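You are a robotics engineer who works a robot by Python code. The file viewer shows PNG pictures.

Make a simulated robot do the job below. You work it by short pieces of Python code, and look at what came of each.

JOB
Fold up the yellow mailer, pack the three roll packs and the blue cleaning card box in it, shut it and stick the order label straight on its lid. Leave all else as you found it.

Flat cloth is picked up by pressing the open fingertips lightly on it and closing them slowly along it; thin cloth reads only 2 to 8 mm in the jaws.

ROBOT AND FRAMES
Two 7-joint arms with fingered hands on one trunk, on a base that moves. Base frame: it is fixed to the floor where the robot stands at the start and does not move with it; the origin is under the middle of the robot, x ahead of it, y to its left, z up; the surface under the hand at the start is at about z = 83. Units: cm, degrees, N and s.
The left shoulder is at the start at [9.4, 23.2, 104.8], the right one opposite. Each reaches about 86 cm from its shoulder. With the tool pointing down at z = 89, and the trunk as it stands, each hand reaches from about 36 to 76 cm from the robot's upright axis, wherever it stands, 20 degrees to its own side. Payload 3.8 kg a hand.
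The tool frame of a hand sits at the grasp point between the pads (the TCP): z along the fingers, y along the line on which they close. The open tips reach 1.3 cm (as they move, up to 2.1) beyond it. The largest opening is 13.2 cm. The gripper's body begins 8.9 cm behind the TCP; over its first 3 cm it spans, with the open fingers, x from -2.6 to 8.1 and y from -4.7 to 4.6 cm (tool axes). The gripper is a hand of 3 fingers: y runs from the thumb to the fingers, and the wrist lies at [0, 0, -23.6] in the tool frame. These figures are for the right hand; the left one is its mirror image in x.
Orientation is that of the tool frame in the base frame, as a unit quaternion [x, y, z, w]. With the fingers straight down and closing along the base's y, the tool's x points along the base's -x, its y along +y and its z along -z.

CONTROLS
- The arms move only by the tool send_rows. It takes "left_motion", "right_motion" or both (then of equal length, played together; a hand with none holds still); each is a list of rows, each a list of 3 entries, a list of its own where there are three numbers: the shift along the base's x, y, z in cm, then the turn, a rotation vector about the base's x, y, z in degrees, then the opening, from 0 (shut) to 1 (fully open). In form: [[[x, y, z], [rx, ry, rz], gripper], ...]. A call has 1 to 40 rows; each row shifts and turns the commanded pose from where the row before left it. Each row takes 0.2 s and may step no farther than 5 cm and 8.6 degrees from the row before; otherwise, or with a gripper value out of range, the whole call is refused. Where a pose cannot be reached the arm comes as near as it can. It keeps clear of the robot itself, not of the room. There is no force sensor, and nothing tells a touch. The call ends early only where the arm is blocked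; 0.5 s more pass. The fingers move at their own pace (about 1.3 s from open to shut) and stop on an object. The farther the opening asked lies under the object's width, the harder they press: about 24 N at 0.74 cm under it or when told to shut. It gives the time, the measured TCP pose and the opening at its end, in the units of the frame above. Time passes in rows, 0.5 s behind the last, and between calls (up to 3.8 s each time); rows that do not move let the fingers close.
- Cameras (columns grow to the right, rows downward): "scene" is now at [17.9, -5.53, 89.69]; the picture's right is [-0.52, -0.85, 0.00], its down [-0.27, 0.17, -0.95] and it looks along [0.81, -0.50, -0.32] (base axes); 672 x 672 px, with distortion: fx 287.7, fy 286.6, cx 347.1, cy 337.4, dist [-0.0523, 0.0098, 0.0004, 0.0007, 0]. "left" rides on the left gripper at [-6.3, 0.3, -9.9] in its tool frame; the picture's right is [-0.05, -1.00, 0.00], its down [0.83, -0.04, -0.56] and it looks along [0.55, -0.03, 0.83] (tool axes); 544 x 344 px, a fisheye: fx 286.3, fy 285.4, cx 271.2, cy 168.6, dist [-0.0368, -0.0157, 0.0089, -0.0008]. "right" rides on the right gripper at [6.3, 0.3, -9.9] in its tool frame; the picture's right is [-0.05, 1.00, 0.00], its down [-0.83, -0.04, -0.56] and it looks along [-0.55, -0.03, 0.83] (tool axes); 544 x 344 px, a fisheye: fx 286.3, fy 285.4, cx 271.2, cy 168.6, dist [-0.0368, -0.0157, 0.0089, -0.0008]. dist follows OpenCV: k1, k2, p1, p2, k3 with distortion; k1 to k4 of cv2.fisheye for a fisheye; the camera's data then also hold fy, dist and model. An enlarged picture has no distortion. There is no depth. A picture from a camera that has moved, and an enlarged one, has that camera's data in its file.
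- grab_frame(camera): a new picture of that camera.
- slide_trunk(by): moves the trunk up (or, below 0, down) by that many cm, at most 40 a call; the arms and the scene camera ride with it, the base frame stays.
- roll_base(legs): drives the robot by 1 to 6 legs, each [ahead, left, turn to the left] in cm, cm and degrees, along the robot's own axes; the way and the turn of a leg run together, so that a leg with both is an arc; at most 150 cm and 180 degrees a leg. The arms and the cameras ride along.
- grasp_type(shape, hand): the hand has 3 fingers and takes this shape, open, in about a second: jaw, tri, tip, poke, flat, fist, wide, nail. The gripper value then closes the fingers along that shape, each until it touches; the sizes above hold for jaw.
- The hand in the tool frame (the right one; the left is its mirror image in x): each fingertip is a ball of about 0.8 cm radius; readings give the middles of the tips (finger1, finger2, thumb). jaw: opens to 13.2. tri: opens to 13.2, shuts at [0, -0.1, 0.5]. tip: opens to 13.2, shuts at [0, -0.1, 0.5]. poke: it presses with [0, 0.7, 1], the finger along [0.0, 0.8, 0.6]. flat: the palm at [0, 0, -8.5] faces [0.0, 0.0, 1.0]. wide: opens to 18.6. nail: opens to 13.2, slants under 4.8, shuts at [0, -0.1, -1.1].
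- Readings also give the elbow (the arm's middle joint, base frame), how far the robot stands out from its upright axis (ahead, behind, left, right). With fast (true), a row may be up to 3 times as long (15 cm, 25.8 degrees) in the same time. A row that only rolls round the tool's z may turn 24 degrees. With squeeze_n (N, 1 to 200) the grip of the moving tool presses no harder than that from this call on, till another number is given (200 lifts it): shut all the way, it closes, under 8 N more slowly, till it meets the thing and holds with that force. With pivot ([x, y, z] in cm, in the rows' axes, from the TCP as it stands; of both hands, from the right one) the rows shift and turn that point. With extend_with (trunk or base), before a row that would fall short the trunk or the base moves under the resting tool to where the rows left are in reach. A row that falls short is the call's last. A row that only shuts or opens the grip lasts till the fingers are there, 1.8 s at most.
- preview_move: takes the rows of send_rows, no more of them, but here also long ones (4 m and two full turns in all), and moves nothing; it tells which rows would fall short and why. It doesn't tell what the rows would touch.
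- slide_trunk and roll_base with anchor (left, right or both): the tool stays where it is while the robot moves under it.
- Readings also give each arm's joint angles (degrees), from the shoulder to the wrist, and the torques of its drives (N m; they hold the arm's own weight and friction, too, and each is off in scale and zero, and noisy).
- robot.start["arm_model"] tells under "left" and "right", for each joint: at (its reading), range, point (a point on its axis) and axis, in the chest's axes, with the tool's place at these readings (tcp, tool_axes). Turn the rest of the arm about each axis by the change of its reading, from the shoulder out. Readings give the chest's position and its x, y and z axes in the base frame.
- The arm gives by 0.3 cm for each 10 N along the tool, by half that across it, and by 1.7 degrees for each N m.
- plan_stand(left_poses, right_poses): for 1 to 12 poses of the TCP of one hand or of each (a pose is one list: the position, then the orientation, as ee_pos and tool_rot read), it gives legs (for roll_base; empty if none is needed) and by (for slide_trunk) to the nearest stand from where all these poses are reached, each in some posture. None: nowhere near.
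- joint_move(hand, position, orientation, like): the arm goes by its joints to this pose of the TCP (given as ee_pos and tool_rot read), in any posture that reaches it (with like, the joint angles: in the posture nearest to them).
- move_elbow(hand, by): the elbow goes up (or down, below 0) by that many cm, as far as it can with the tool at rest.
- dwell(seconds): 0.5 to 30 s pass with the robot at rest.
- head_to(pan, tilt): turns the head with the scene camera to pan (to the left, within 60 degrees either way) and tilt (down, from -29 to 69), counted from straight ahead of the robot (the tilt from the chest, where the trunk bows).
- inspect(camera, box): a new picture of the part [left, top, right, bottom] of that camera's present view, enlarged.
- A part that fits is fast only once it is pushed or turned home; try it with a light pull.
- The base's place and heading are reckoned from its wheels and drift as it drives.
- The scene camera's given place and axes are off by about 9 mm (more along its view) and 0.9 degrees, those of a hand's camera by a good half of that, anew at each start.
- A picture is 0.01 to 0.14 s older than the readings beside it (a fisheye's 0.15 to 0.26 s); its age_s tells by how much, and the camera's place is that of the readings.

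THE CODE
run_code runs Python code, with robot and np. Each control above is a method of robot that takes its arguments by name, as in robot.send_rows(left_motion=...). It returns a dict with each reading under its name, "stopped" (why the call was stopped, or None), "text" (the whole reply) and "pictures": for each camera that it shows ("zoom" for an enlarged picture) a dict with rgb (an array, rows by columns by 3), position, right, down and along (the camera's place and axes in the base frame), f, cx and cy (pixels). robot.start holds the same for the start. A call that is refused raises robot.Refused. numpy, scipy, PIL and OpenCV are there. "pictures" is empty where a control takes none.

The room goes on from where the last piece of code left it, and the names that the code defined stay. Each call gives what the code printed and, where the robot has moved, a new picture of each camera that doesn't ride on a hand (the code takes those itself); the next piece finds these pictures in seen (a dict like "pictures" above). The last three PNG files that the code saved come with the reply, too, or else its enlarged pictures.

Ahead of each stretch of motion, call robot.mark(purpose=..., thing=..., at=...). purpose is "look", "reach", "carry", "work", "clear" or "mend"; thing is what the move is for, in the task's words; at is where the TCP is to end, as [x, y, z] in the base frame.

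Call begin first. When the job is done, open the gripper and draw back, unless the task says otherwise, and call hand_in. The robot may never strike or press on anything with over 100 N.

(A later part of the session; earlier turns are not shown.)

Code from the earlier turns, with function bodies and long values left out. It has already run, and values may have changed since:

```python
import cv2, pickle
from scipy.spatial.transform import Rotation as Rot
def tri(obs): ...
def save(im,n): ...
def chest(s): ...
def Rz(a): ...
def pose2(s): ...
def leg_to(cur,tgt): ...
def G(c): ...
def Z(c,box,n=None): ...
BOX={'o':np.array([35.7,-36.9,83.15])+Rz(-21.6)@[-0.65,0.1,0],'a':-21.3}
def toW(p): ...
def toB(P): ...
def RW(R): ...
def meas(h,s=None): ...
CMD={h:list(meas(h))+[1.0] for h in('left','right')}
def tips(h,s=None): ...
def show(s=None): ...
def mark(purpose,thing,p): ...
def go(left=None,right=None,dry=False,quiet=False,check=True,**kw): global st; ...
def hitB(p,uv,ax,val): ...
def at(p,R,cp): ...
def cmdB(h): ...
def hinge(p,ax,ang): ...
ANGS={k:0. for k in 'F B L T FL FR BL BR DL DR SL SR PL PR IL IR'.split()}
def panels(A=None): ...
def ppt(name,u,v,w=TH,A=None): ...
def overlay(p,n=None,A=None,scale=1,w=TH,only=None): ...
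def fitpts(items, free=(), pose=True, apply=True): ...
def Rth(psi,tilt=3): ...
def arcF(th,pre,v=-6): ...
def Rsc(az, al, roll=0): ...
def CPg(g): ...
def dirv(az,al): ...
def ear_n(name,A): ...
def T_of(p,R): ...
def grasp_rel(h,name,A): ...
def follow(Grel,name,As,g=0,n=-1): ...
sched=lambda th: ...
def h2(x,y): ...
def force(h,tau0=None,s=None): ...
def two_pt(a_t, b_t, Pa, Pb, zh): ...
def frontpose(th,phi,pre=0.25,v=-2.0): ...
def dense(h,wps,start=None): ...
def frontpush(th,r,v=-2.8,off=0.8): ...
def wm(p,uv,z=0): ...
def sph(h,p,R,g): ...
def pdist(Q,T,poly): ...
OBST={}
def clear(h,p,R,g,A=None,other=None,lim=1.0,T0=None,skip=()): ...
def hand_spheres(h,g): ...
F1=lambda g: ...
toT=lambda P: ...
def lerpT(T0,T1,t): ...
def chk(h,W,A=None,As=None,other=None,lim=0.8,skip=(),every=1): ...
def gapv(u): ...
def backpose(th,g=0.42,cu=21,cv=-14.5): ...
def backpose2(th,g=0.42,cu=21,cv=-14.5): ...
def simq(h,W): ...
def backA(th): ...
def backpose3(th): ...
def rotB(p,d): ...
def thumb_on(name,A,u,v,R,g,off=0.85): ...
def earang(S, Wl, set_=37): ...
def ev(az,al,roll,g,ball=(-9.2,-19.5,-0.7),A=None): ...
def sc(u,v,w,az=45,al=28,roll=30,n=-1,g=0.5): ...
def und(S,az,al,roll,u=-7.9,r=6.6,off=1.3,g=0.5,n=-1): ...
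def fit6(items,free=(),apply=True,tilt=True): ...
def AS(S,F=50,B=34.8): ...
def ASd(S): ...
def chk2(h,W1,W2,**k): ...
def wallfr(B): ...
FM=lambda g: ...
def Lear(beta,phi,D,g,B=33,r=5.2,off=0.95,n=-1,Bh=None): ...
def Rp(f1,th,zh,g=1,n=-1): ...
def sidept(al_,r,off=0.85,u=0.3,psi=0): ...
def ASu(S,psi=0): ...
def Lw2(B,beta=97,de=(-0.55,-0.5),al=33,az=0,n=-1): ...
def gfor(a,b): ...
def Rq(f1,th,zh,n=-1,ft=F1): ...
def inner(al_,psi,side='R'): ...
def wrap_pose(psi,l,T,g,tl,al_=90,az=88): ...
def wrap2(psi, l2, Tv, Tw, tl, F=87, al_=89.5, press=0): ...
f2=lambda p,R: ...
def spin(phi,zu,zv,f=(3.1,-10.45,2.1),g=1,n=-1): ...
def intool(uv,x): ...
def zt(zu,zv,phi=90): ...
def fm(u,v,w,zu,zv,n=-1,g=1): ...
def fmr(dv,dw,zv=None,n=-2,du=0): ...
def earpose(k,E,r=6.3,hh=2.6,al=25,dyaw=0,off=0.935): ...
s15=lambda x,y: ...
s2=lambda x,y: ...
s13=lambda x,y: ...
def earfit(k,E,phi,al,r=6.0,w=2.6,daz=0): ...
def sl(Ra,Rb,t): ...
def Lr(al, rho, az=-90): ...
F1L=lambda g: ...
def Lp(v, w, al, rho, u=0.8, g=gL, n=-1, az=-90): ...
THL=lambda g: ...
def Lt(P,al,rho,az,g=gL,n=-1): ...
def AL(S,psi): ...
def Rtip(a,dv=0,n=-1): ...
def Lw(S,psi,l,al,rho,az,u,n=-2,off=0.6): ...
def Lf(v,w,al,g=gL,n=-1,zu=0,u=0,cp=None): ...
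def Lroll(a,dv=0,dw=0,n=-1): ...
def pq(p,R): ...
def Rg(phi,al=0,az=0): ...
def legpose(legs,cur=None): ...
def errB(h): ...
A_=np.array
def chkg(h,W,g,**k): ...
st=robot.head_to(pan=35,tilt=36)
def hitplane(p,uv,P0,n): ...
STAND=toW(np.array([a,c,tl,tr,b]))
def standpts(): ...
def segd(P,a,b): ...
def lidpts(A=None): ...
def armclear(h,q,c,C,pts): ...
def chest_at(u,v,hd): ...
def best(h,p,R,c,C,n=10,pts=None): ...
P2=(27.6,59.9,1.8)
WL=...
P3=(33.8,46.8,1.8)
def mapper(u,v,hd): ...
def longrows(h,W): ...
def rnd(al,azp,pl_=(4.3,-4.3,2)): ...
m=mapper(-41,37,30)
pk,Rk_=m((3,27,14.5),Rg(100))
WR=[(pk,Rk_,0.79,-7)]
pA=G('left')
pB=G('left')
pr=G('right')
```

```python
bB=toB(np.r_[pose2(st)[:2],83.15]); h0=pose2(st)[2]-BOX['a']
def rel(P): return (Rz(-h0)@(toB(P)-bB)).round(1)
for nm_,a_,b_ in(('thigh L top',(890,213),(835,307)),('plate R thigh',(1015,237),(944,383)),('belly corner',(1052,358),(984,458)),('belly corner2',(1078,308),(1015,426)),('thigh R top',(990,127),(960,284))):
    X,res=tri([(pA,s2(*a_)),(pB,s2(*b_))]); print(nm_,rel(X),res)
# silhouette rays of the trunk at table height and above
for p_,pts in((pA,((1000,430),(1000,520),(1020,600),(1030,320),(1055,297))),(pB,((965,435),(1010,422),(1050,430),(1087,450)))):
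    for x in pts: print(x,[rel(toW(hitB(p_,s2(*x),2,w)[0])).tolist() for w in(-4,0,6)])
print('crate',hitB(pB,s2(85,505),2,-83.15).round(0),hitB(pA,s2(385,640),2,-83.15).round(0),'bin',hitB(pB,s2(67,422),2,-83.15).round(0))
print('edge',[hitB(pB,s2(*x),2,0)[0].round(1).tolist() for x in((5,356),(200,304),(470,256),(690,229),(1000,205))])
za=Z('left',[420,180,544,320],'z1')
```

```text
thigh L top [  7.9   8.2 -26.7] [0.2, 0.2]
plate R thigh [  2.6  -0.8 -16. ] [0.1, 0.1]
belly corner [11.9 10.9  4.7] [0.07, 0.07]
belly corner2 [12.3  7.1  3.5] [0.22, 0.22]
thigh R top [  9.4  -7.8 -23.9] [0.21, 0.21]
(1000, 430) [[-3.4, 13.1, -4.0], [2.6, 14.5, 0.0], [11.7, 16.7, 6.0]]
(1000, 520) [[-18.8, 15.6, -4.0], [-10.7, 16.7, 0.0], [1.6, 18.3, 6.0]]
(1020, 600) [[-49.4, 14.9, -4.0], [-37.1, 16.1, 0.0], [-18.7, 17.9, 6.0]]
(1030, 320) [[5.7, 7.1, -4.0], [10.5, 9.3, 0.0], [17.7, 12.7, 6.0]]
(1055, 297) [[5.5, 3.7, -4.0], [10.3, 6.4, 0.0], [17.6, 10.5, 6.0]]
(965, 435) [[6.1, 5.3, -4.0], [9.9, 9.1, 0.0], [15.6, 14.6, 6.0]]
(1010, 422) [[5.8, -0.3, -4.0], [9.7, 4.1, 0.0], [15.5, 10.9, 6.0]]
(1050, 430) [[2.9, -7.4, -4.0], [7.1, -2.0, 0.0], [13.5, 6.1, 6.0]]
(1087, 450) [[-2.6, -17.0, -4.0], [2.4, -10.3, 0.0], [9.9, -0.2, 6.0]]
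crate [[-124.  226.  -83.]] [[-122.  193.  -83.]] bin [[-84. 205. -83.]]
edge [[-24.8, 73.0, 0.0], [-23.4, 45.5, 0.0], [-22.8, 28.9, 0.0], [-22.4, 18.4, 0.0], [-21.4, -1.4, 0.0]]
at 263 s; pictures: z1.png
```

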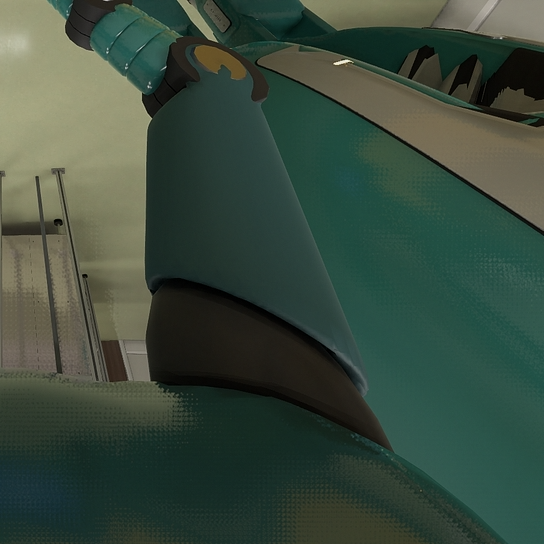

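```python
for stn in((-42.5,37,32),(-42,38,30),(-42.5,36,28)):
    m=mapper(*stn)
    for al in(24,28):
        t=robot.preview_move(right_motion=longrows('right',[m(*w) for w in rnd(al,0)]))['text']
        print(stn,al,t.split('\n')[0][:160])
    c,C=chest_at(*stn)
    for nm_,p,R in(('P2',P2,Rg(123,32,38)),('P3',P3,Rg(100,25,10))):
        o=[x for x in best('right',p,R,c,C,n=10) if x[4][2]>22]
        print('   ',nm_,[(float(x[0]),float(x[1]),x[4].tolist()) for x in o])
print(bB,h0)
```

```text
(-42.5, 37, 32) 24 every row is in reach
(-42.5, 37, 32) 28 every row is in reach
    P2 [(5.6, 8.7, [3.0, 28.0, 29.0]), (-2.3, 24.9, [-8.0, 44.0, 34.0])]
    P3 [(9.6, 14.0, [2.0, 30.0, 38.0]), (10.6, 11.7, [3.0, 27.0, 36.0]), (11.4, 5.8, [3.0, 24.0, 28.0]), (10.3, 12.6, [3.0, 28.0, 37.0])]
(-42, 38, 30) 24 every row is in reach
(-42, 38, 30) 28 every row is in reach
    P2 [(5.6, 8.5, [2.0, 27.0, 29.0]), (-5.0, 25.2, [-10.0, 45.0, 30.0]), (5.2, 12.8, [3.0, 30.0, 34.0])]
    P3 [(-1.1, 18.5, [-5.0, 40.0, 28.0]), (11.4, 6.5, [3.0, 24.0, 29.0]), (10.8, 5.7, [2.0, 25.0, 25.0]), (10.3, 12.7, [3.0, 28.0, 37.0]), (11.2, 9.2, [4.0, 25.0, 33.0])]
(-42.5, 36, 28) 24 right hand would fall short: row 14 (row 14: the arm is stretched; short by 1.3 cm and 1.0 degrees; another posture of the arm reaches the last pose; with exten
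(-42.5, 36, 28) 28 every row is in reach
    P2 [(3.5, 11.5, [-2.0, 30.0, 25.0]), (2.1, 17.8, [-2.0, 34.0, 35.0]), (3.6, 11.2, [-1.0, 29.0, 26.0]), (3.6, 12.2, [-0.0, 30.0, 30.0])]
    P3 [(7.6, 12.9, [-0.0, 30.0, 33.0]), (3.2, 15.2, [-4.0, 35.0, 29.0]), (7.6, 10.1, [-1.0, 29.0, 26.0]), (8.6, 11.0, [1.0, 28.0, 32.0]), (7.6, 10.1, [-1.0, 29.0, 26.0]), (6.1, 11.8, [-2.0, 31.0, 25.0])]
[-46.68 -12.35   0.  ] 5.009214015654408
at 263 s; pictures: scene
```

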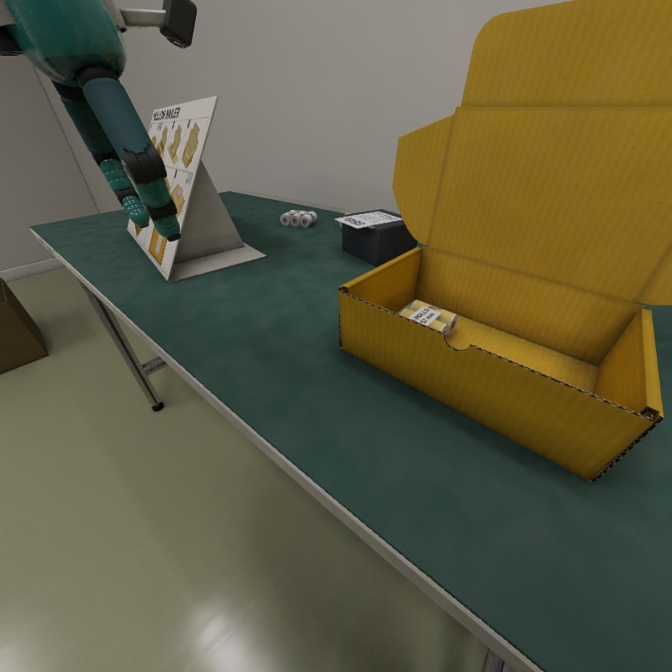

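```python
zlabA=Z('scene',[325,195,425,275]); psA=G('scene'); BOXA=dict(o=BOX['o'].copy(),a=BOX['a'])
save(zlabA['rgb'],'zlabA')
def after_base():
    for h in('left','right'): CMD[h]=list(meas(h))+[CMD[h][2]]
P=toW((-42.3,37.3,0)); leg=leg_to(pose2(st),[P[0],P[1],BOX['a']+32]); print(leg)
robot.mark(purpose='reach',thing='far roll packs',at=[round(float(x),1) for x in toW((2,28,14.5))])
st=robot.roll_base(legs=[leg]); print(st['stopped'],st['text'][:200]); after_base()
st=robot.head_to(pan=-48,tilt=36); after_base(); show()
print(toB(np.r_[pose2(st)[:2],83.15]),pose2(st)[2]-BOX['a'])
ps=G('scene'); overlay(ps,'s',scale=1.5); pr=G('right'); overlay(pr,'r',scale=2)
```

```text
[20.093252653438217, 46.11908700368899, 26.990785984345592]
None t: 268.1
left_ee_pos: [44.29, 59.49, 99.13]
left_tool_rot: [0.073, 0.994, 0.021, 0.072]
left_grip_width: 3.9
left_shape: jaw
left_fingertips: [[-1.23, 2.7, 0.45], [1.22, 2.67, 0.55], [0.05, -2.93, 0.3
left tcp [-34.33  81.81  15.88] err [0. 0. 0.] rot err [0. 0. 0.] w 3.9 
  tips [[-33.93, 84.78, 15.74], [-36.23, 84.04, 15.3], [-33.45, 79.03, 15.42]] 
  q [102.6, 107.9, -97.0, 140.9, -87.9, 71.1, -51.9] elbow [-65.47  86.28  46.19] 
  tau [6.39, -0.16, 5.07, 0.57, -0.34, -0.05, -0.07]
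right tcp [ 2.54 29.25 14.45] err [0. 0. 0.] rot err [0. 0. 0.] w 10.48 
  tips [[0.07, 34.82, 13.89], [2.4, 35.37, 13.96], [3.91, 23.23, 13.98]] 
  q [68.6, 90.5, -57.4, 130.2, 96.5, -84.5, -13.5] elbow [-0.93 -0.52 40.45] 
  tau [8.35, 6.47, 5.36, -0.66, 0.03, 0.04, -0.16]
[-41.34  37.04   0.  ] 32.409214015654406
at 270 s; pictures: scene, zlabA.png, s.png, r.png
```

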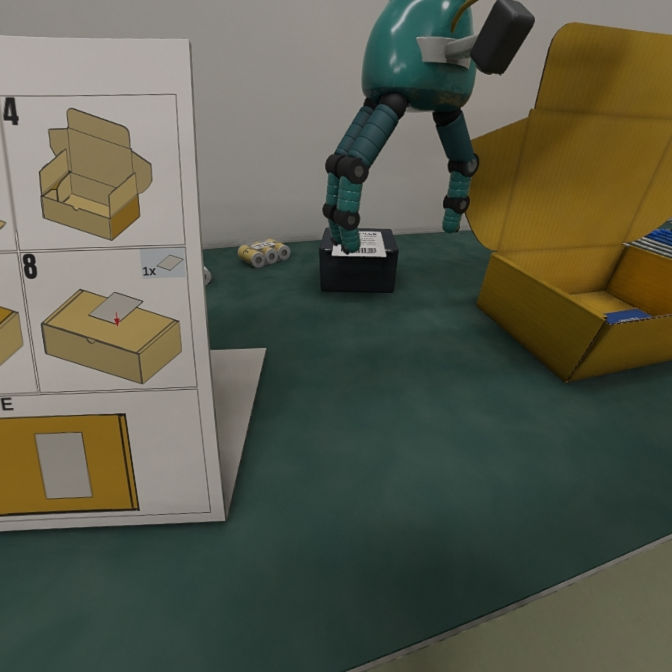

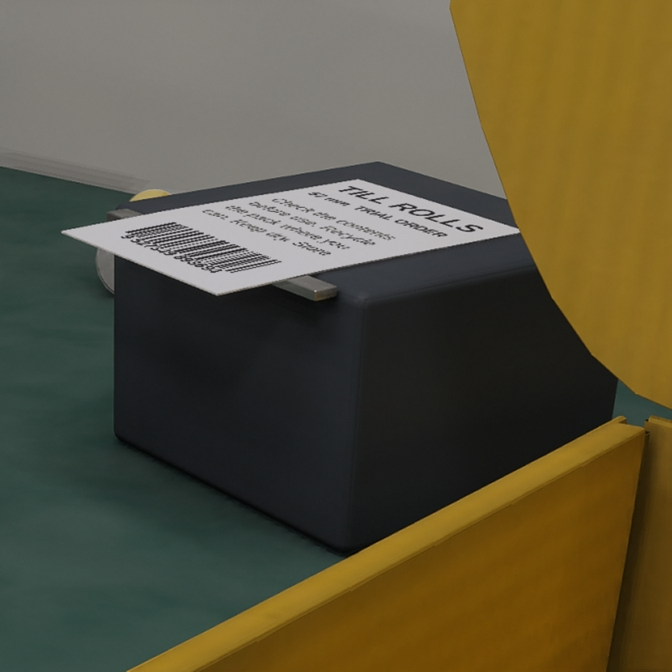

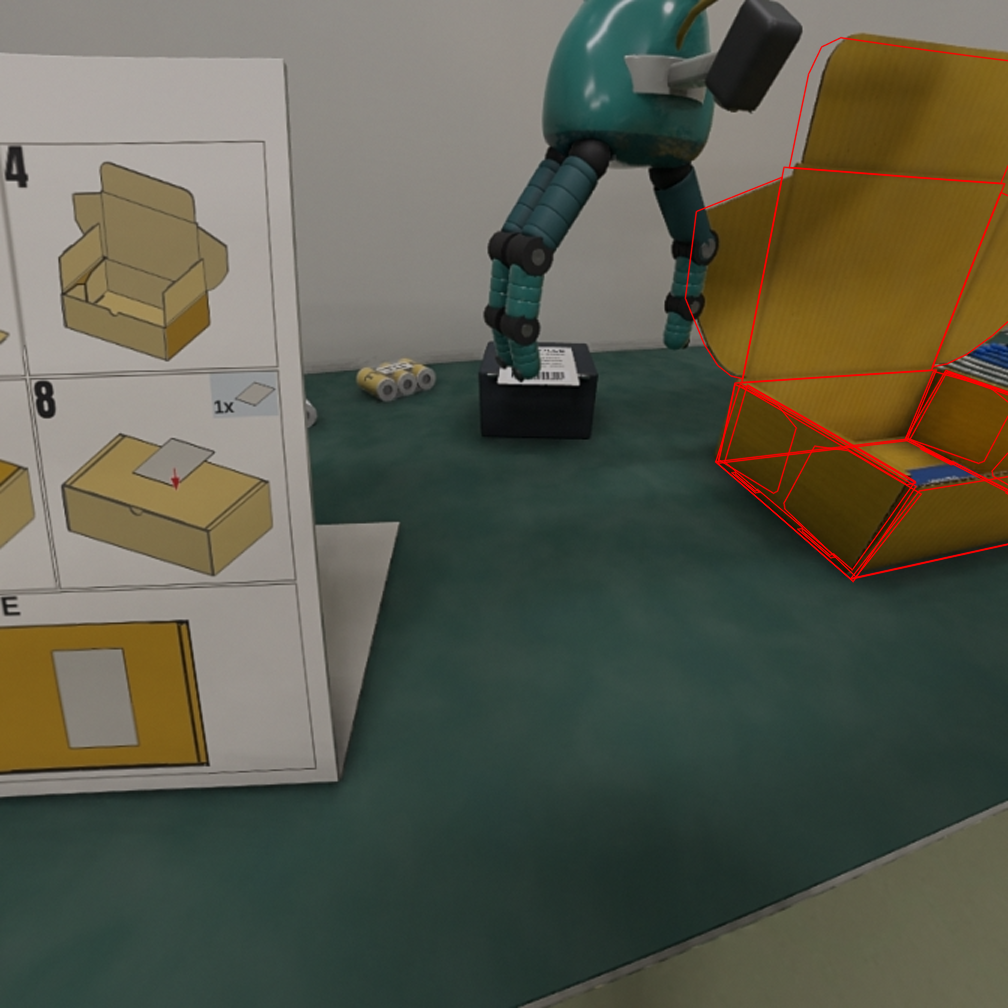

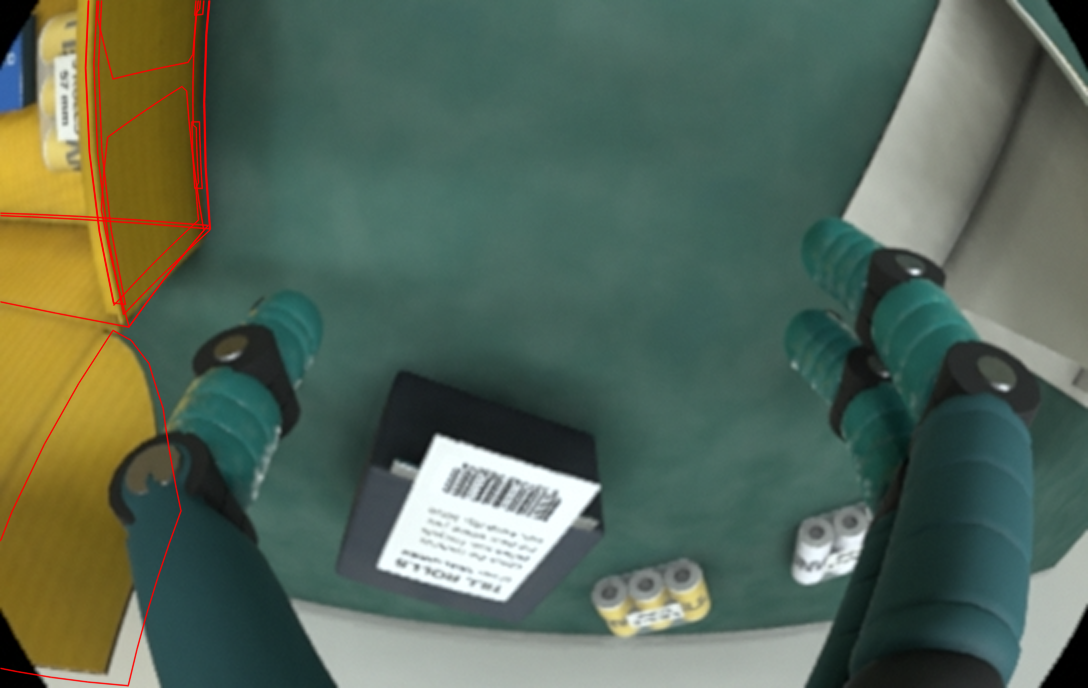

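```python
z1=Z('scene',[228,222,300,294],'z1'); z2=Z('right',[280,235,450,330],'z2'); z3=Z('scene',[465,235,672,400],'z3')
print('stand foot',hitB(ps,s15(338,781),2,0).round(1),hitB(ps,s15(399,523),2,0).round(1),toB(STAND).round(1).tolist())
print(z2['rgb'].shape,z3['rgb'].shape)
```

```text
stand foot [[-13.5  47.3   0. ]] [[ 5.5 44.1  0. ]] [[-13.7, 48.2, 0.0], [-7.2, 90.0, 0.0], [7.2, 87.4, 26.5], [0.7, 45.6, 26.4], [4.7, 44.9, 0.0]]
(544, 544, 3) (672, 672, 3)
at 270 s; pictures: z1.png, z2.png, z3.png
```

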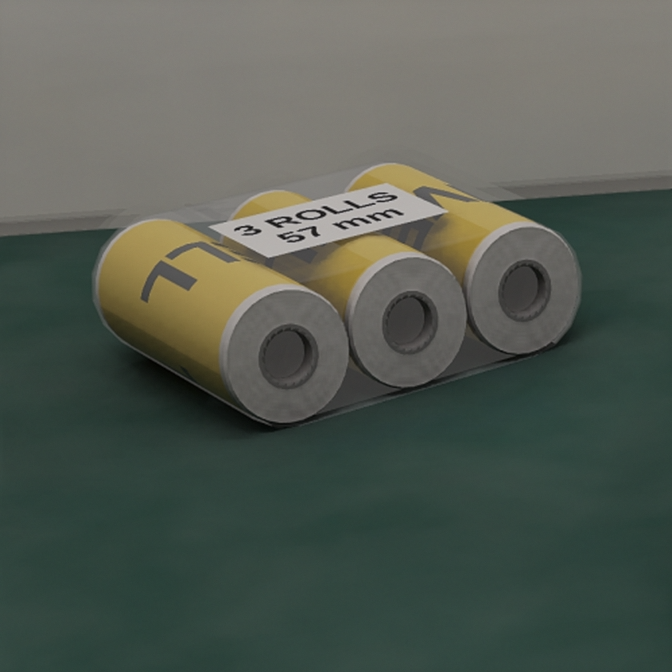

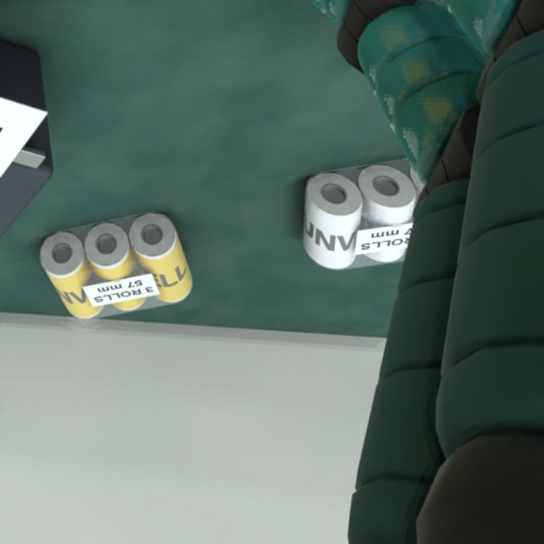

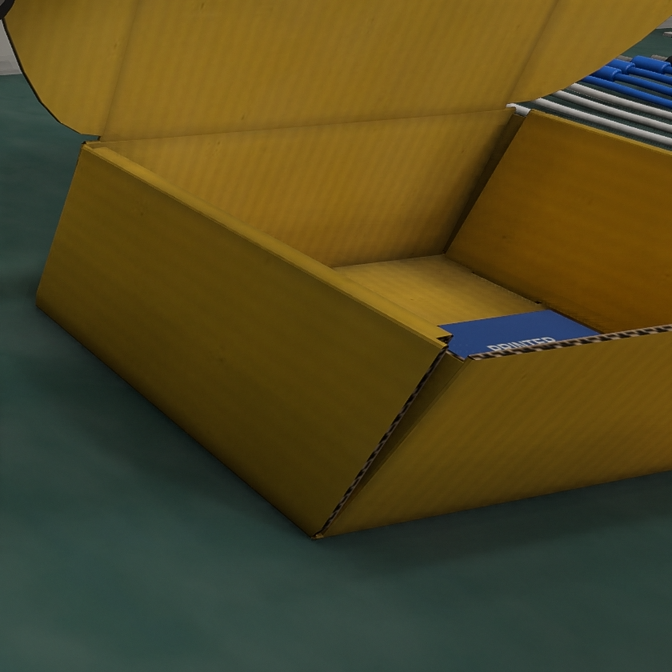

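```python
items=[(z3,A_([316,539.]),'base',-8.57,13.1,0.0),(z3,A_([36,303.]),'base',8.57,13.1,0.05),(z3,A_([445,346.]),'SL',-8.57,21.25,0),(z3,A_([83,144.]),'SL',8.57,21.25,0),(z3,A_([444,254.]),'base',8.2,-12.1),(z3,A_([531,112.]),'IR',8.15,-21.95,0),(ps,s15(794,170),'L',33.05,12.05),(ps,s15(701,211),'DL',29.9,19.2)]
fit6(items,free=['L'],tilt=False)
C3=np.array([hitB(z1,A_(x,float),2,1.5)[0] for x in((289,356),(410,321),(525,290))]); print('scene',C3.round(2).tolist(),np.linalg.norm(np.diff(C3,axis=0),axis=1))
C3r=np.array([hitB(z2,A_(x,float),2,1.5)[0] for x in((152,234),(106,244),(62,253))]); print('right',C3r.round(2).tolist(),np.linalg.norm(np.diff(C3r,axis=0),axis=1))
C2r=np.array([hitB(z2,A_(x,float),2,1.5)[0] for x in((386,186),(335,194))]); print('p2',C2r.round(2).tolist(),np.linalg.norm(np.diff(C2r,axis=0),axis=1))
print('stand foot',hitB(ps,s15(338,781),2,0).round(1),hitB(ps,s15(399,523),2,0).round(1))
print('printer foot',hitB(ps,s15(482,437),2,0).round(1),hitB(ps,s15(592,438),2,0).round(1),hitB(pr,s2(402,371),2,0).round(1),hitB(pr,s2(595,436),2,0).round(1))
print('printer top',[hitB(pr,s2(*x),2,7.3)[0].round(1).tolist() for x in((370,468),(337,572),(520,618),(604,532))])
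print('label',[hitB(pr,s2(*x),2,7.5)[0].round(1).tolist() for x in((436,434),(600,486),(504,602),(377,567))])
```

```text
d pose [ 0.55 -0.66 -0.71] lift,roll,pitch [-0. -0.  0.] {'L': 1.5} 
 res [0.1  0.02 0.09 0.18 0.31 0.07 0.31 0.2 ]
scene [[30.3, 46.02, 1.5], [31.86, 43.54, 1.5], [33.29, 41.04, 1.5]] [2.93 2.88]
right [[30.31, 46.01, 1.5], [31.85, 43.5, 1.5], [33.3, 41.02, 1.5]] [2.94 2.88]
p2 [[23.38, 57.88, 1.5], [24.59, 55.31, 1.5]] [2.84]
stand foot [[-14.7  47.8   0. ]] [[ 4.4 44.9  0. ]]
printer foot [[18.  35.9  0. ]] [[15.4 24.1  0. ]] [[15.  24.6  0. ]] [[17.9 36.   0. ]]
printer top [[15.0, 24.4, 7.3], [25.0, 22.0, 7.3], [27.5, 33.2, 7.3], [17.6, 35.9, 7.3]]
label [[12.0, 27.3, 7.5], [14.0, 34.7, 7.5], [25.3, 31.9, 7.5], [23.2, 24.5, 7.5]]
at 270 s; pictures: none, as the robot has not moved
```

```python
dS=toW((-14.6,47.8,0))-STAND[0]; dS[2]=0; STAND=STAND+dS*0.7; SP=standpts(); ANGS['L']=-1.5; LP=lidpts()
OBST['printer']=(toW((21.3,28.9,3.7)),BOX['a']-13,np.array([5.4,6.0,3.7])); OBST['label']=(toW((18.6,29.6,7.4)),BOX['a']-14,np.array([5.9,3.9,0.15]))
OBST['pack2']=(toW((25.9,59.2,1.5)),BOX['a']+27,np.array([2.85,4.5,1.5]))
def armchk(h,W,every=2):
    c,C=chest(st)
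    for i,(q,el,e) in enumerate(simq(h,W)):
        if i%every==0: print(i,q.round(0),el.round(0),'stand',np.round(armclear(h,q,c,C,SP),1),'lid',np.round(armclear(h,q,c,C,LP),1),round(e,1))
R3=Rg(121,24,31); c3=np.array([34.3,45.0,1.3]); g3=at(c3,R3,[0,0,0.45]); zz=R3[:,2]
pR,RR=cmdB('right')
W=[((15,36,14.3),sl(RR,R3,0.5),0.79,-4),((27,41.5,10.5),R3,0.79,-4),(g3+[-1.5,-0.9,4.2],R3,0.79,-3)]
chk('right',W+[(g3,R3,0.79,-3)],lim=1.5); armchk('right',W+[(g3,R3,0.79,-3)]); go(right=W+[(g3,R3,0.79,-3)],dry=True)
Rpl=Rg(90,24,0); print(clear('right',at((4.3,-4.3,1.57),Rpl,[0,0,0.45]),Rpl,0.77,lim=1.5))
```

```text
right 12 [33.6 44.6  3.1] {'table': ('f1tip', 1.37)}
right 13 [34.1 44.9  1.7] {'table': ('f1tip', -0.03)}
0 [ 69.  88. -58. 125.  93. -84. -18.] [-0.  1. 40.] stand [13.7  9.4] lid [8.9 6.7] 0.0
2 [ 71.  82. -58. 114.  86. -83. -27.] [ 1.  4. 38.] stand [13.5 11.1] lid [6.6 8.2] 0.0
4 [ 71.  76. -60. 103.  80. -79. -37.] [ 2.  6. 37.] stand [14.  13.5] lid [ 4.6 12.3] 0.0
6 [ 71.  70. -61.  91.  74. -72. -47.] [ 3.  9. 35.] stand [15.2 16.4] lid [ 3.1 14. ] 0.0
8 [ 71.  63. -62.  77.  72. -66. -56.] [ 4. 13. 33.] stand [16.9 18.5] lid [ 2.9 17.4] 0.0
10 [ 72.  54. -63.  60.  73. -62. -65.] [ 4. 17. 31.] stand [17.2 21.2] lid [ 4.1 20. ] 0.0
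12 [ 72.  50. -63.  53.  73. -59. -68.] [ 4. 19. 29.] stand [16.6 21.7] lid [ 3.4 20.5] 0.0
14 rows; every row is in reach
{'table': ('f1tip', 0.24), 'base': ('f1tip', -0.03), 'F': ('cam', 0.96), 'BR': ('thm', 1.09), 'SR': ('thm', 1.38), 'IR': ('thm', 0.68)}
at 270 s; pictures: scene
```

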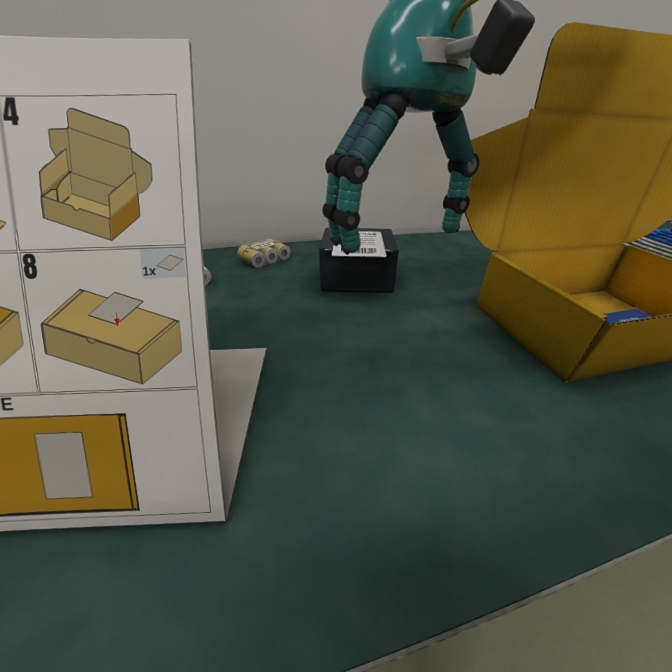

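```python
c3=np.array([34.3,45.0,1.52]); g3=at(c3,R3,[0,0,0.45])
W=[((8,36,14.5),sl(RR,R3,0.25),0.79,-2),((17,42,14),sl(RR,R3,0.6),0.79,-3)]
mark('reach','second roll pack',g3)
go(right=W)
c,C=chest(st); q=np.array(st['right_joint angles']); print(np.round(armclear('right',q,c,C,SP),1),np.round(armclear('right',q,c,C,LP),1))
W2=[((27,45,10),R3,0.79,-3),(g3+[-1.5,-0.9,4.2],R3,0.79,-3)]
armchk('right',W2+[(g3,R3,0.79,-3)])
```

```text
left tcp [-35.92  82.    15.91] err [-0.02 -0.02  0.03] rot err [0.11 0.04 0.01] w 3.9 
  tips [[-35.56, 84.98, 15.77], [-37.84, 84.21, 15.33], [-35.01, 79.24, 15.44]] 
  q [102.7, 108.1, -96.9, 141.0, -87.9, 71.1, -51.9] elbow [-66.89  86.11  46.09] 
  tau [5.95, -0.56, 4.92, 0.24, -0.4, -0.17, -0.05]
right tcp [16.93 42.21 14.12] err [-0.07  0.21  0.12] rot err [-0.1  0.3  0.3] w 10.48 
  tips [[13.54, 47.26, 13.38], [15.65, 48.22, 14.03], [19.56, 36.64, 13.58]] 
  q [75.7, 68.6, -60.7, 99.4, 79.2, -82.8, -33.5] elbow [ 3.66 10.86 36.  ] 
  tau [12.32, 6.96, 6.53, 0.22, -0.32, 0.27, -0.12]
[11.7  9.2] [ 4.4 17.1]
0 [ 75.  67. -61.  94.  75. -78. -39.] [ 4. 11. 35.] stand [12.3 12. ] lid [ 4.  17.1] 0.0
2 [ 73.  61. -63.  80.  71. -68. -51.] [ 4. 14. 33.] stand [14.5 16.1] lid [ 3.5 19.1] 0.0
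4 [ 73.  57. -63.  68.  72. -64. -60.] [ 4. 16. 32.] stand [16.6 19.4] lid [ 3.8 19.8] 0.0
6 [ 72.  52. -63.  57.  73. -61. -66.] [ 4. 18. 30.] stand [17.  21.6] lid [ 3.8 20.3] 0.0
8 [ 72.  47. -63.  48.  74. -58. -71.] [ 4. 20. 29.] stand [16.1 21.5] lid [ 3.4 20.9] 0.0
at 272 s; pictures: scene
```

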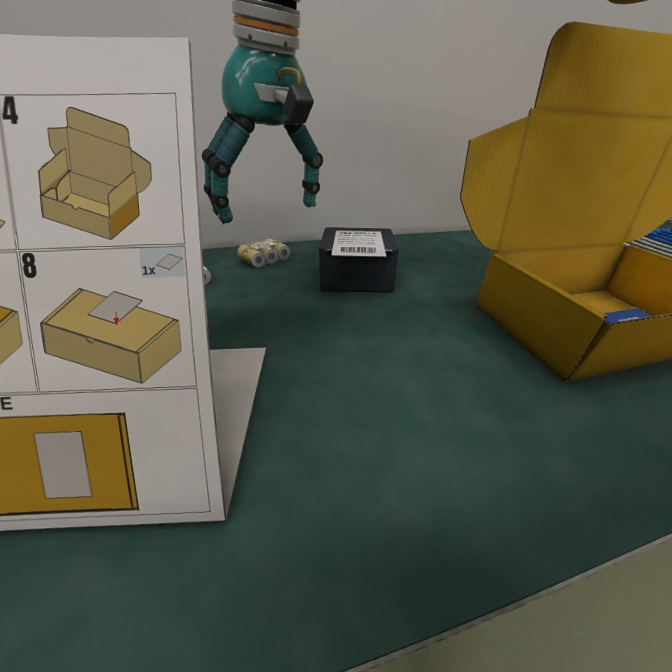

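```python
zlabB=Z('scene',[312,212,408,308],'zlabB'); BOXB=dict(o=BOX['o'].copy(),a=BOX['a'])
go(right=W2)
pr=G('right'); save(cv2.resize(pr['rgb'],None,fx=2,fy=2,interpolation=cv2.INTER_CUBIC),'r')
c,C=chest(st); q=np.array(st['right_joint angles']); print(np.round(armclear('right',q,c,C,SP),1),np.round(armclear('right',q,c,C,LP),1))
```

```text
left tcp [-35.89  82.02  15.9 ] err [ 0.   -0.01  0.02] rot err [0.11 0.04 0.01] w 3.9 
  tips [[-35.53, 84.99, 15.76], [-37.82, 84.23, 15.32], [-34.98, 79.25, 15.43]] 
  q [102.7, 108.1, -96.9, 141.0, -87.9, 71.2, -51.9] elbow [-66.99  86.31  46.12] 
  tau [6.24, -0.06, 4.93, 0.29, -0.34, -0.15, -0.03]
right tcp [32.76 44.22  6.09] err [ 0.11  0.22 -0.04] rot err [-0.13  0.3   0.33] w 10.48 
  tips [[28.92, 48.89, 5.1], [30.77, 50.03, 6.12], [36.11, 39.04, 5.67]] 
  q [72.4, 53.8, -61.5, 59.9, 73.0, -63.0, -65.7] elbow [ 4.33 17.26 30.77] 
  tau [15.0, 7.5, 5.29, 0.58, -0.23, 0.44, -0.09]
[17.3 21.4] [ 4.2 20.3]
at 273 s; pictures: scene, zlabB.png, r.png
```

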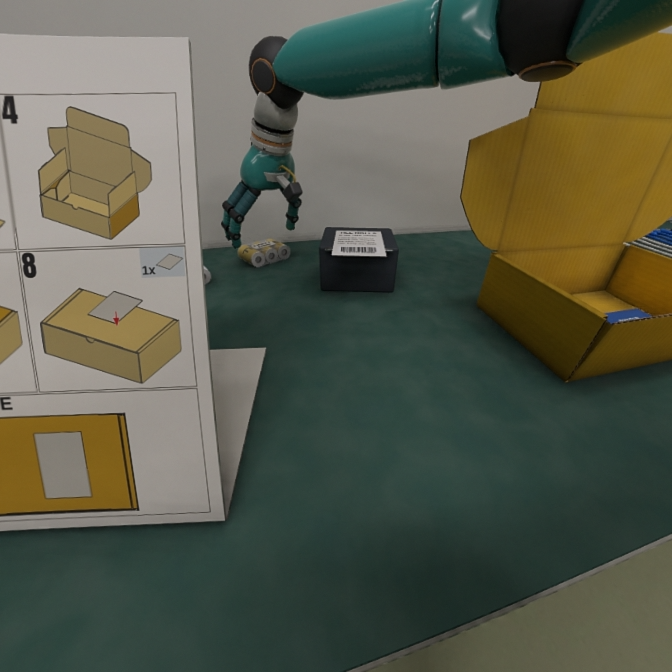

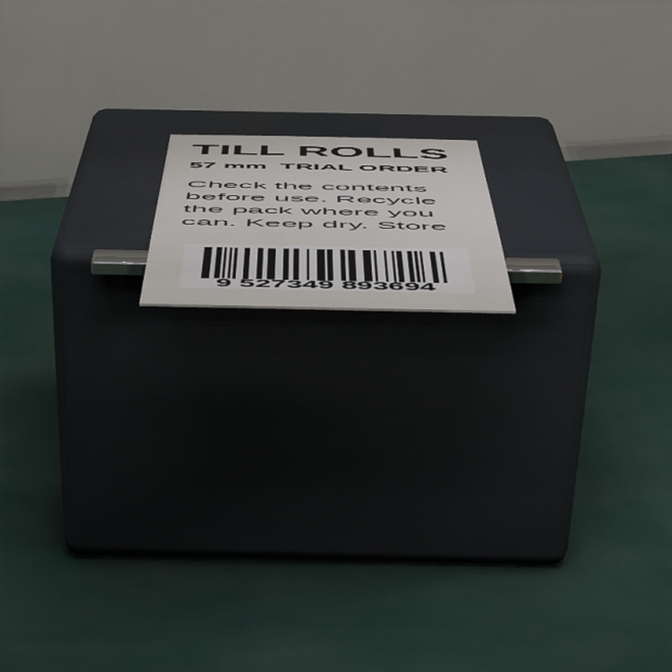

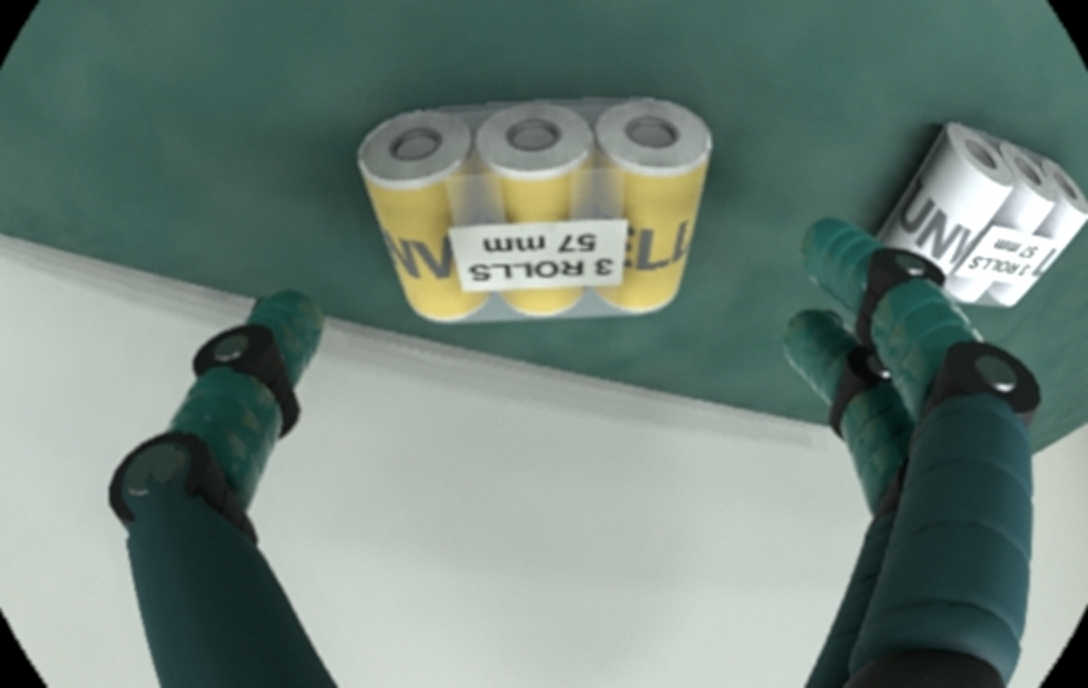

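```python
def packfit(p,pts):
    C=np.array([hitB(p,s2(*x),2,1.5)[0] for x in pts]); d=C[2]-C[0]; phi=np.degrees(np.arctan2(d[1],d[0]))
    cen=C.mean(0)+2.85*np.array([np.sin(np.radians(phi)),-np.cos(np.radians(phi)),0]); print(C.round(2).tolist(),np.linalg.norm(np.diff(C,axis=0),axis=1),phi,cen); return cen,phi
cen,phi=packfit(pr,((415,145),(532,134),(652,131)))
c2,phi2=packfit(pr,((981,154),(1031,169),(1066,187)))
lab=np.array([hitB(pr,s2(*x),2,3.0)[0] for x in((449,228),(628,220),(623,285),(462,292))]); print(lab.mean(0))
eR=errB('right'); print(eR)
R3=Rg(phi-0.3,24,phi-90); g3=at(np.r_[(cen[:2]+lab.mean(0)[:2])/2,1.55],R3,[0,0,0.45])-eR
assert np.linalg.norm(g3[:2]-np.array([34.1,44.9]))<1
go(right=[(g3+[-0.6,-0.35,2.2],R3,0.79,-2),(g3,R3,0.79,-4)],quiet=True); print(np.round(toB(tips('right')),2))
if abs(toB(meas('right')[0])[2]-(g3+eR)[2])<0.35: go(right=[(None,None,0.5,-1)])
pr=G('right'); save(cv2.resize(pr['rgb'],None,fx=2,fy=2,interpolation=cv2.INTER_CUBIC),'r')
```

```text
[[33.35, 41.06, 1.5], [31.82, 43.52, 1.5], [30.33, 46.04, 1.5]] [2.9  2.93] 121.25840511792826 [34.27 45.02  1.5 ]
[[24.57, 55.25, 1.5], [23.21, 57.9, 1.5], [22.14, 60.61, 1.5]] [2.98 2.91] 114.41719529751974 [25.9 59.1  1.5]
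[34.33 45.05  3.  ]
[0.08 0.35 0.12]
[[30.18 49.44  0.82]
 [32.02 50.58  1.84]
 [37.37 39.59  1.39]]
left tcp [-35.91  82.02  15.87] err [-0.01 -0.   -0.01] rot err [-0.09  0.21  0.  ] w 3.9 
  tips [[-35.54, 85.0, 15.72], [-37.83, 84.23, 15.29], [-35.0, 79.26, 15.41]] 
  q [102.7, 108.0, -96.9, 141.0, -87.9, 71.1, -51.9] elbow [-66.99  86.31  46.12] 
  tau [6.18, -0.56, 5.01, 0.36, -0.32, -0.08, -0.05]
right tcp [34.15 44.65  1.91] err [0.09 0.06 0.07] rot err [-0.32 -0.07  0.3 ] w 7.89 
  tips [[30.97, 48.15, 0.94], [32.83, 49.38, 1.94], [36.94, 40.36, 1.58]] 
  q [71.1, 47.6, -61.5, 49.0, 72.6, -58.4, -71.2] elbow [ 3.83 20.01 28.57] 
  tau [15.07, 7.05, 4.11, 1.29, 0.11, 0.26, -0.14]
at 276 s; pictures: scene, r.png
```

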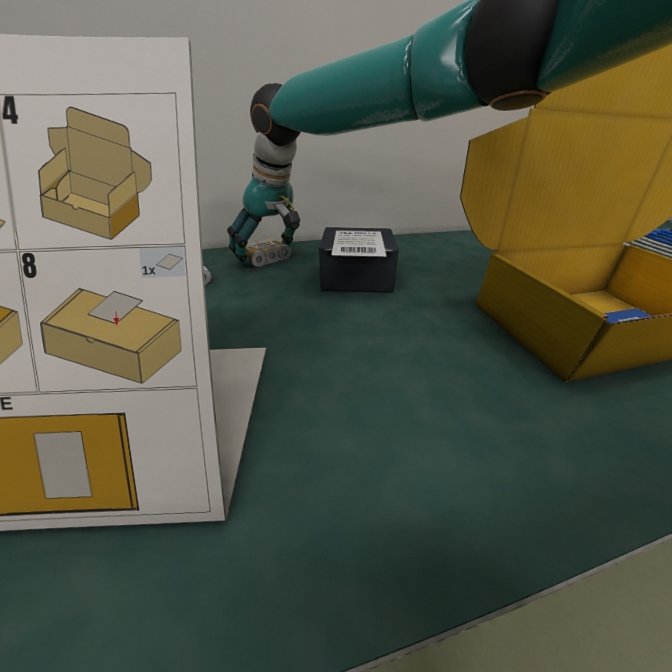

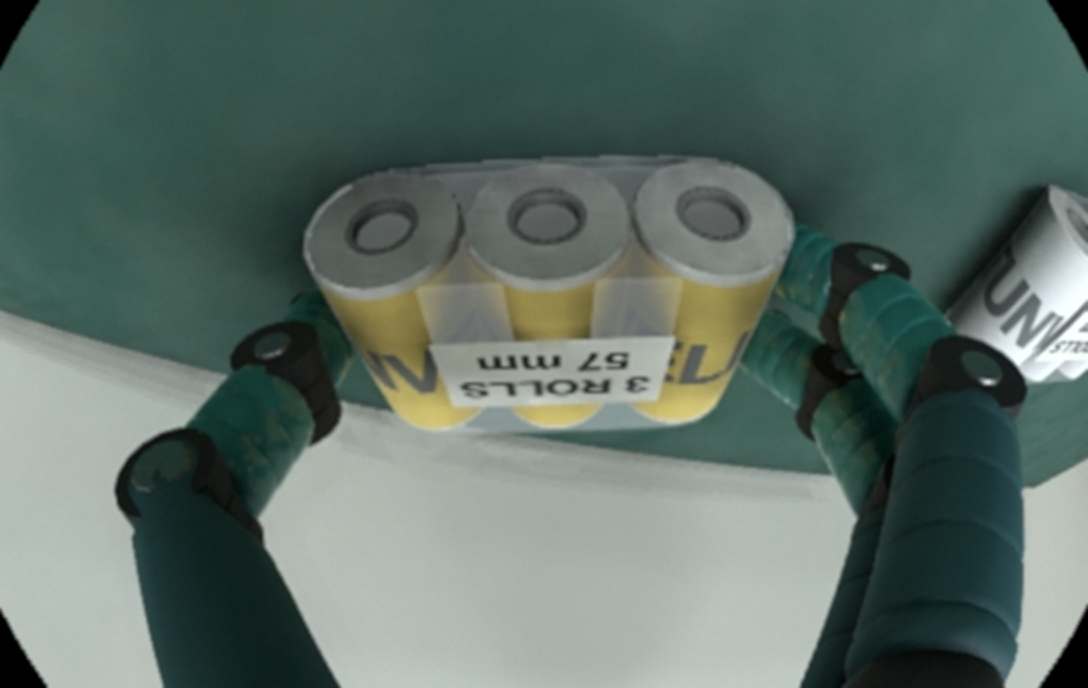

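```python
pR,RR=cmdB('right'); Rpl=Rg(89.7,24,0)
pp=at((4.35,-4.3,1.55+0.27),Rpl,[0,0,0.45])-np.array([0.1,0.15,0.07])
W=[(pR+[-1,-0.3,3],None,0.5,-2),((27,44.5,10),RR,0.5,-3),((16,41,14),Rg(110,14,20),0.5,-3),((6,31,14),Rg(98,4,10),0.5,-4),((2.5,18,13.5),Rg(92),0.5,-4),((2.5,5,13),Rg(90,6,0),0.5,-4),((3.3,-3.3,11.8),Rg(90,21,0),0.5,-3),(pp+[-0.2,0,6],Rpl,0.5,-2),(pp+[0,0,2.0],Rpl,0.5,-2)]
s_=CMD['right'][2]; CMD['right'][2]=0.7; chkg('right',W+[(pp,Rpl,0,-2)],0.7,lim=1.5); CMD['right'][2]=s_
armchk('right',W+[(pp,Rpl,0.5,-2)],3); go(right=W+[(pp,Rpl,0.5,-2)],dry=True)
```

```text
right 24 [ 3.9 -4.4  8.2] {'PR': ('thd', 1.35), 'IR': ('thd', 1.21)}
right 25 [ 4.  -4.5  6.2] {'BR': ('thm', 1.34), 'PR': ('thm', 1.0), 'IR': ('thm', 0.87)}
right 26 [ 4.1 -4.5  4.2] {'BR': ('thm', 1.14), 'SR': ('thm', 1.34), 'PR': ('thm', 0.78), 'IR': ('thm', 0.64)}
right 27 [ 4.1 -4.5  3.2] {'table': ('f1tip', 1.43), 'base': ('f1tip', 1.16), 'BR': ('thm', 1.03), 'SR': ('thm', 1.32), 'PR': ('thm', 0.88), 'IR': ('thm', 0.62)}
right 28 [ 4.1 -4.5  2.2] {'table': ('f1tip', 0.43), 'base': ('f1tip', 0.16), 'F': ('cam', 1.06), 'BR': ('thm', 1.03), 'SR': ('thm', 1.31), 'PR': ('thm', 1.41), 'IR': ('thm', 0.61)}
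0 [ 71.  50. -61.  54.  72. -60. -68.] [ 4. 19. 29.] stand [16.7 21.8] lid [ 3.1 20.4] 0.0
3 [ 72.  59. -61.  74.  70. -66. -56.] [ 4. 15. 32.] stand [15.8 17.9] lid [ 3.4 19.3] 0.0
6 [ 73.  67. -59.  96.  74. -81. -35.] [ 4. 11. 35.] stand [11.8 11.5] lid [ 3.9 16.9] 0.0
9 [ 70.  78. -56. 114.  84. -87. -18.] [ 2.  6. 37.] stand [11.6  9.5] lid [6.  9.5] 0.0
12 [ 62.  94. -53. 127.  93. -83. -13.] [-2. -1. 41.] stand [16.1 12.8] lid [9.2 4.7] 0.0
15 [ 53. 116. -56. 133. 102. -68. -24.] [-11.  -7.  48.] stand [24.3 21.4] lid [8.6 4. ] 0.0
18 [ 50. 134. -70. 133. 104. -51. -43.] [-19.  -7.  53.] stand [33.3 31. ] lid [8.1 3.6] 0.0
21 [ 49. 144. -88. 132.  98. -30. -55.] [-24.  -7.  56.] stand [34.  39.5] lid [11.6  5.2] 0.0
24 [  50.  141. -102.  129.   67.  -13.  -34.] [-23.  -8.  54.] stand [34. 43.] lid [13.  2.] 0.0
27 [  67.  135. -120.  126.   47.  -17.  -19.] [-21. -10.  49.] stand [33.7 42.5] lid [11.5  1.6] 0.0
29 rows; every row is in reach
at 276 s; pictures: scene
```

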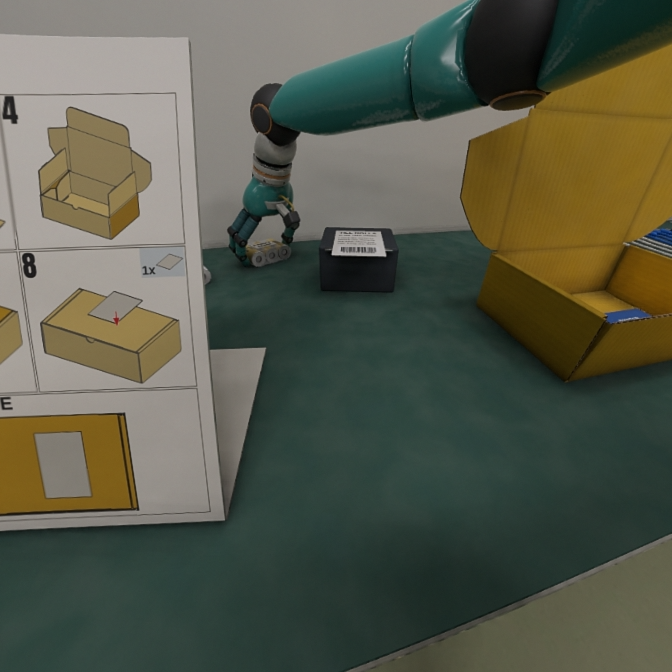

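```python
pp=at((4.35,-3.8,1.55+0.27),Rpl,[0,0,0.45])-np.array([0.1,0.15,0.07])
mark('carry','second roll pack',pp)
go(right=W[:7])
pr=G('right'); overlay(pr,'r',scale=2)
```

```text
left tcp [-35.89  82.02  15.89] err [ 0.   -0.01  0.01] rot err [-0.09  0.21  0.  ] w 3.9 
  tips [[-35.53, 84.99, 15.74], [-37.82, 84.23, 15.31], [-34.98, 79.25, 15.43]] 
  q [102.4, 107.7, -97.1, 140.8, -88.0, 71.0, -51.9] elbow [-67.05  86.34  46.21] 
  tau [6.28, -0.32, 5.02, 0.63, -0.32, -0.09, -0.05]
right tcp [ 3.2  -3.4  11.94] err [-0.1  -0.1   0.14] rot err [-0.34  0.22  0.14] w 7.83 
  tips [[2.24, 1.17, 11.01], [4.56, 1.16, 11.92], [3.35, -8.52, 11.61]] 
  q [52.9, 146.2, -96.2, 130.6, 92.7, -23.9, -57.0] elbow [-25.59  -7.42  55.27] 
  tau [-0.51, 7.3, 4.17, -2.04, -0.11, 0.28, -0.2]
at 282 s; pictures: scene, r.png
```

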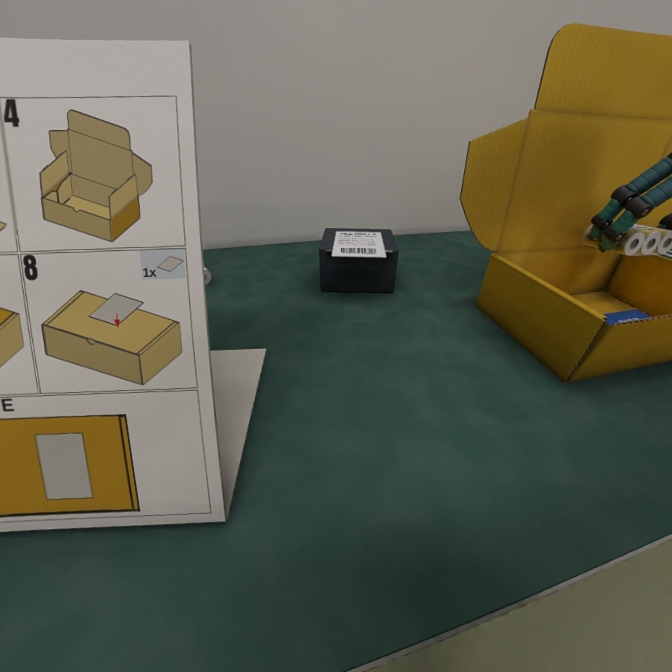

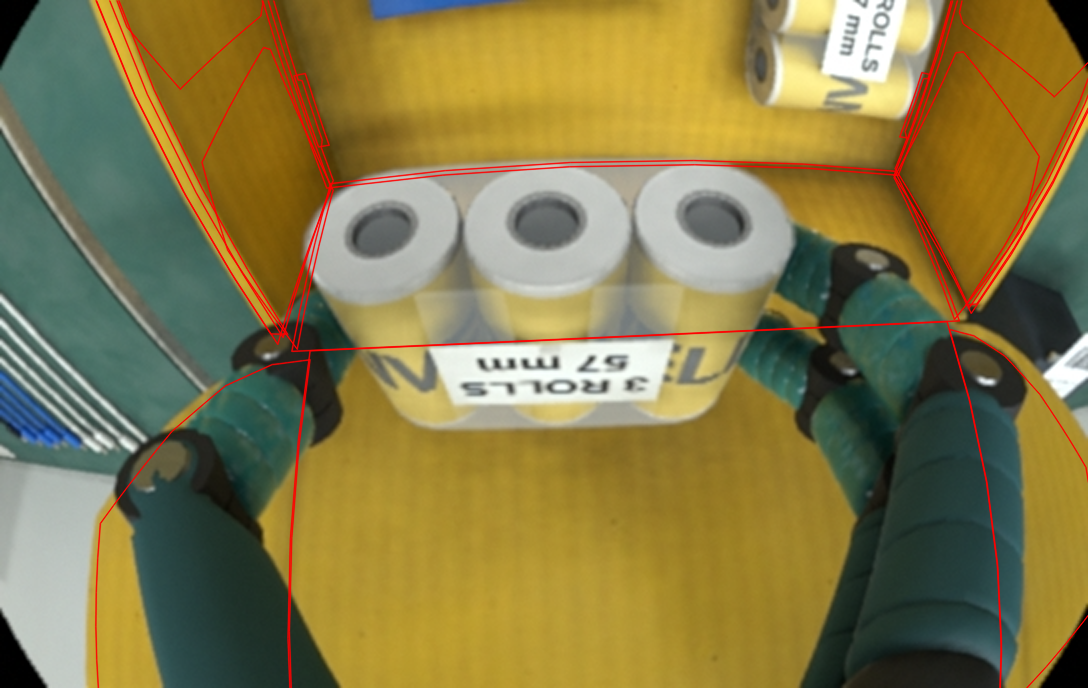

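```python
print('blue far edge',hitB(pr,s2(372,19),2,1.6).round(2),hitB(pr,s2(510,1),2,1.6).round(2))
pp=at((4.35,-3.8,1.55+0.27),Rpl,[0,0,0.45])-np.array([-0.1,-0.1,0.12])
go(right=[(pp+[-0.2,0,6.5],Rpl,0.5,-3),(pp+[0,0,0.8],Rpl,0.5,-6)])
pr=G('right'); overlay(pr,'r',scale=2)
```

```text
blue far edge [[ 0.54 -8.73  1.6 ]] [[ 0.51 -4.3   1.6 ]]
left tcp [-35.91  82.02  15.89] err [-0.01 -0.    0.01] rot err [0. 0. 0.] w 3.9 
  tips [[-35.54, 85.0, 15.75], [-37.83, 84.23, 15.31], [-35.0, 79.26, 15.43]] 
  q [102.4, 107.8, -97.1, 140.8, -88.0, 71.0, -51.9] elbow [-67.05  86.34  46.21] 
  tau [6.64, -0.51, 5.01, 0.62, -0.36, -0.07, -0.04]
right tcp [ 4.35 -3.68  3.  ] err [0.08 0.02 0.09] rot err [-0.13  0.27 -0.15] w 7.83 
  tips [[3.48, 0.9, 2.05], [5.74, 0.87, 3.07], [4.46, -8.79, 2.65]] 
  q [67.6, 133.3, -119.7, 126.1, 46.7, -19.5, -18.3] elbow [-20.91 -10.39  49.15] 
  tau [-0.82, 6.84, 3.85, -0.73, -0.07, 0.09, -0.22]
at 284 s; pictures: scene, r.png
```

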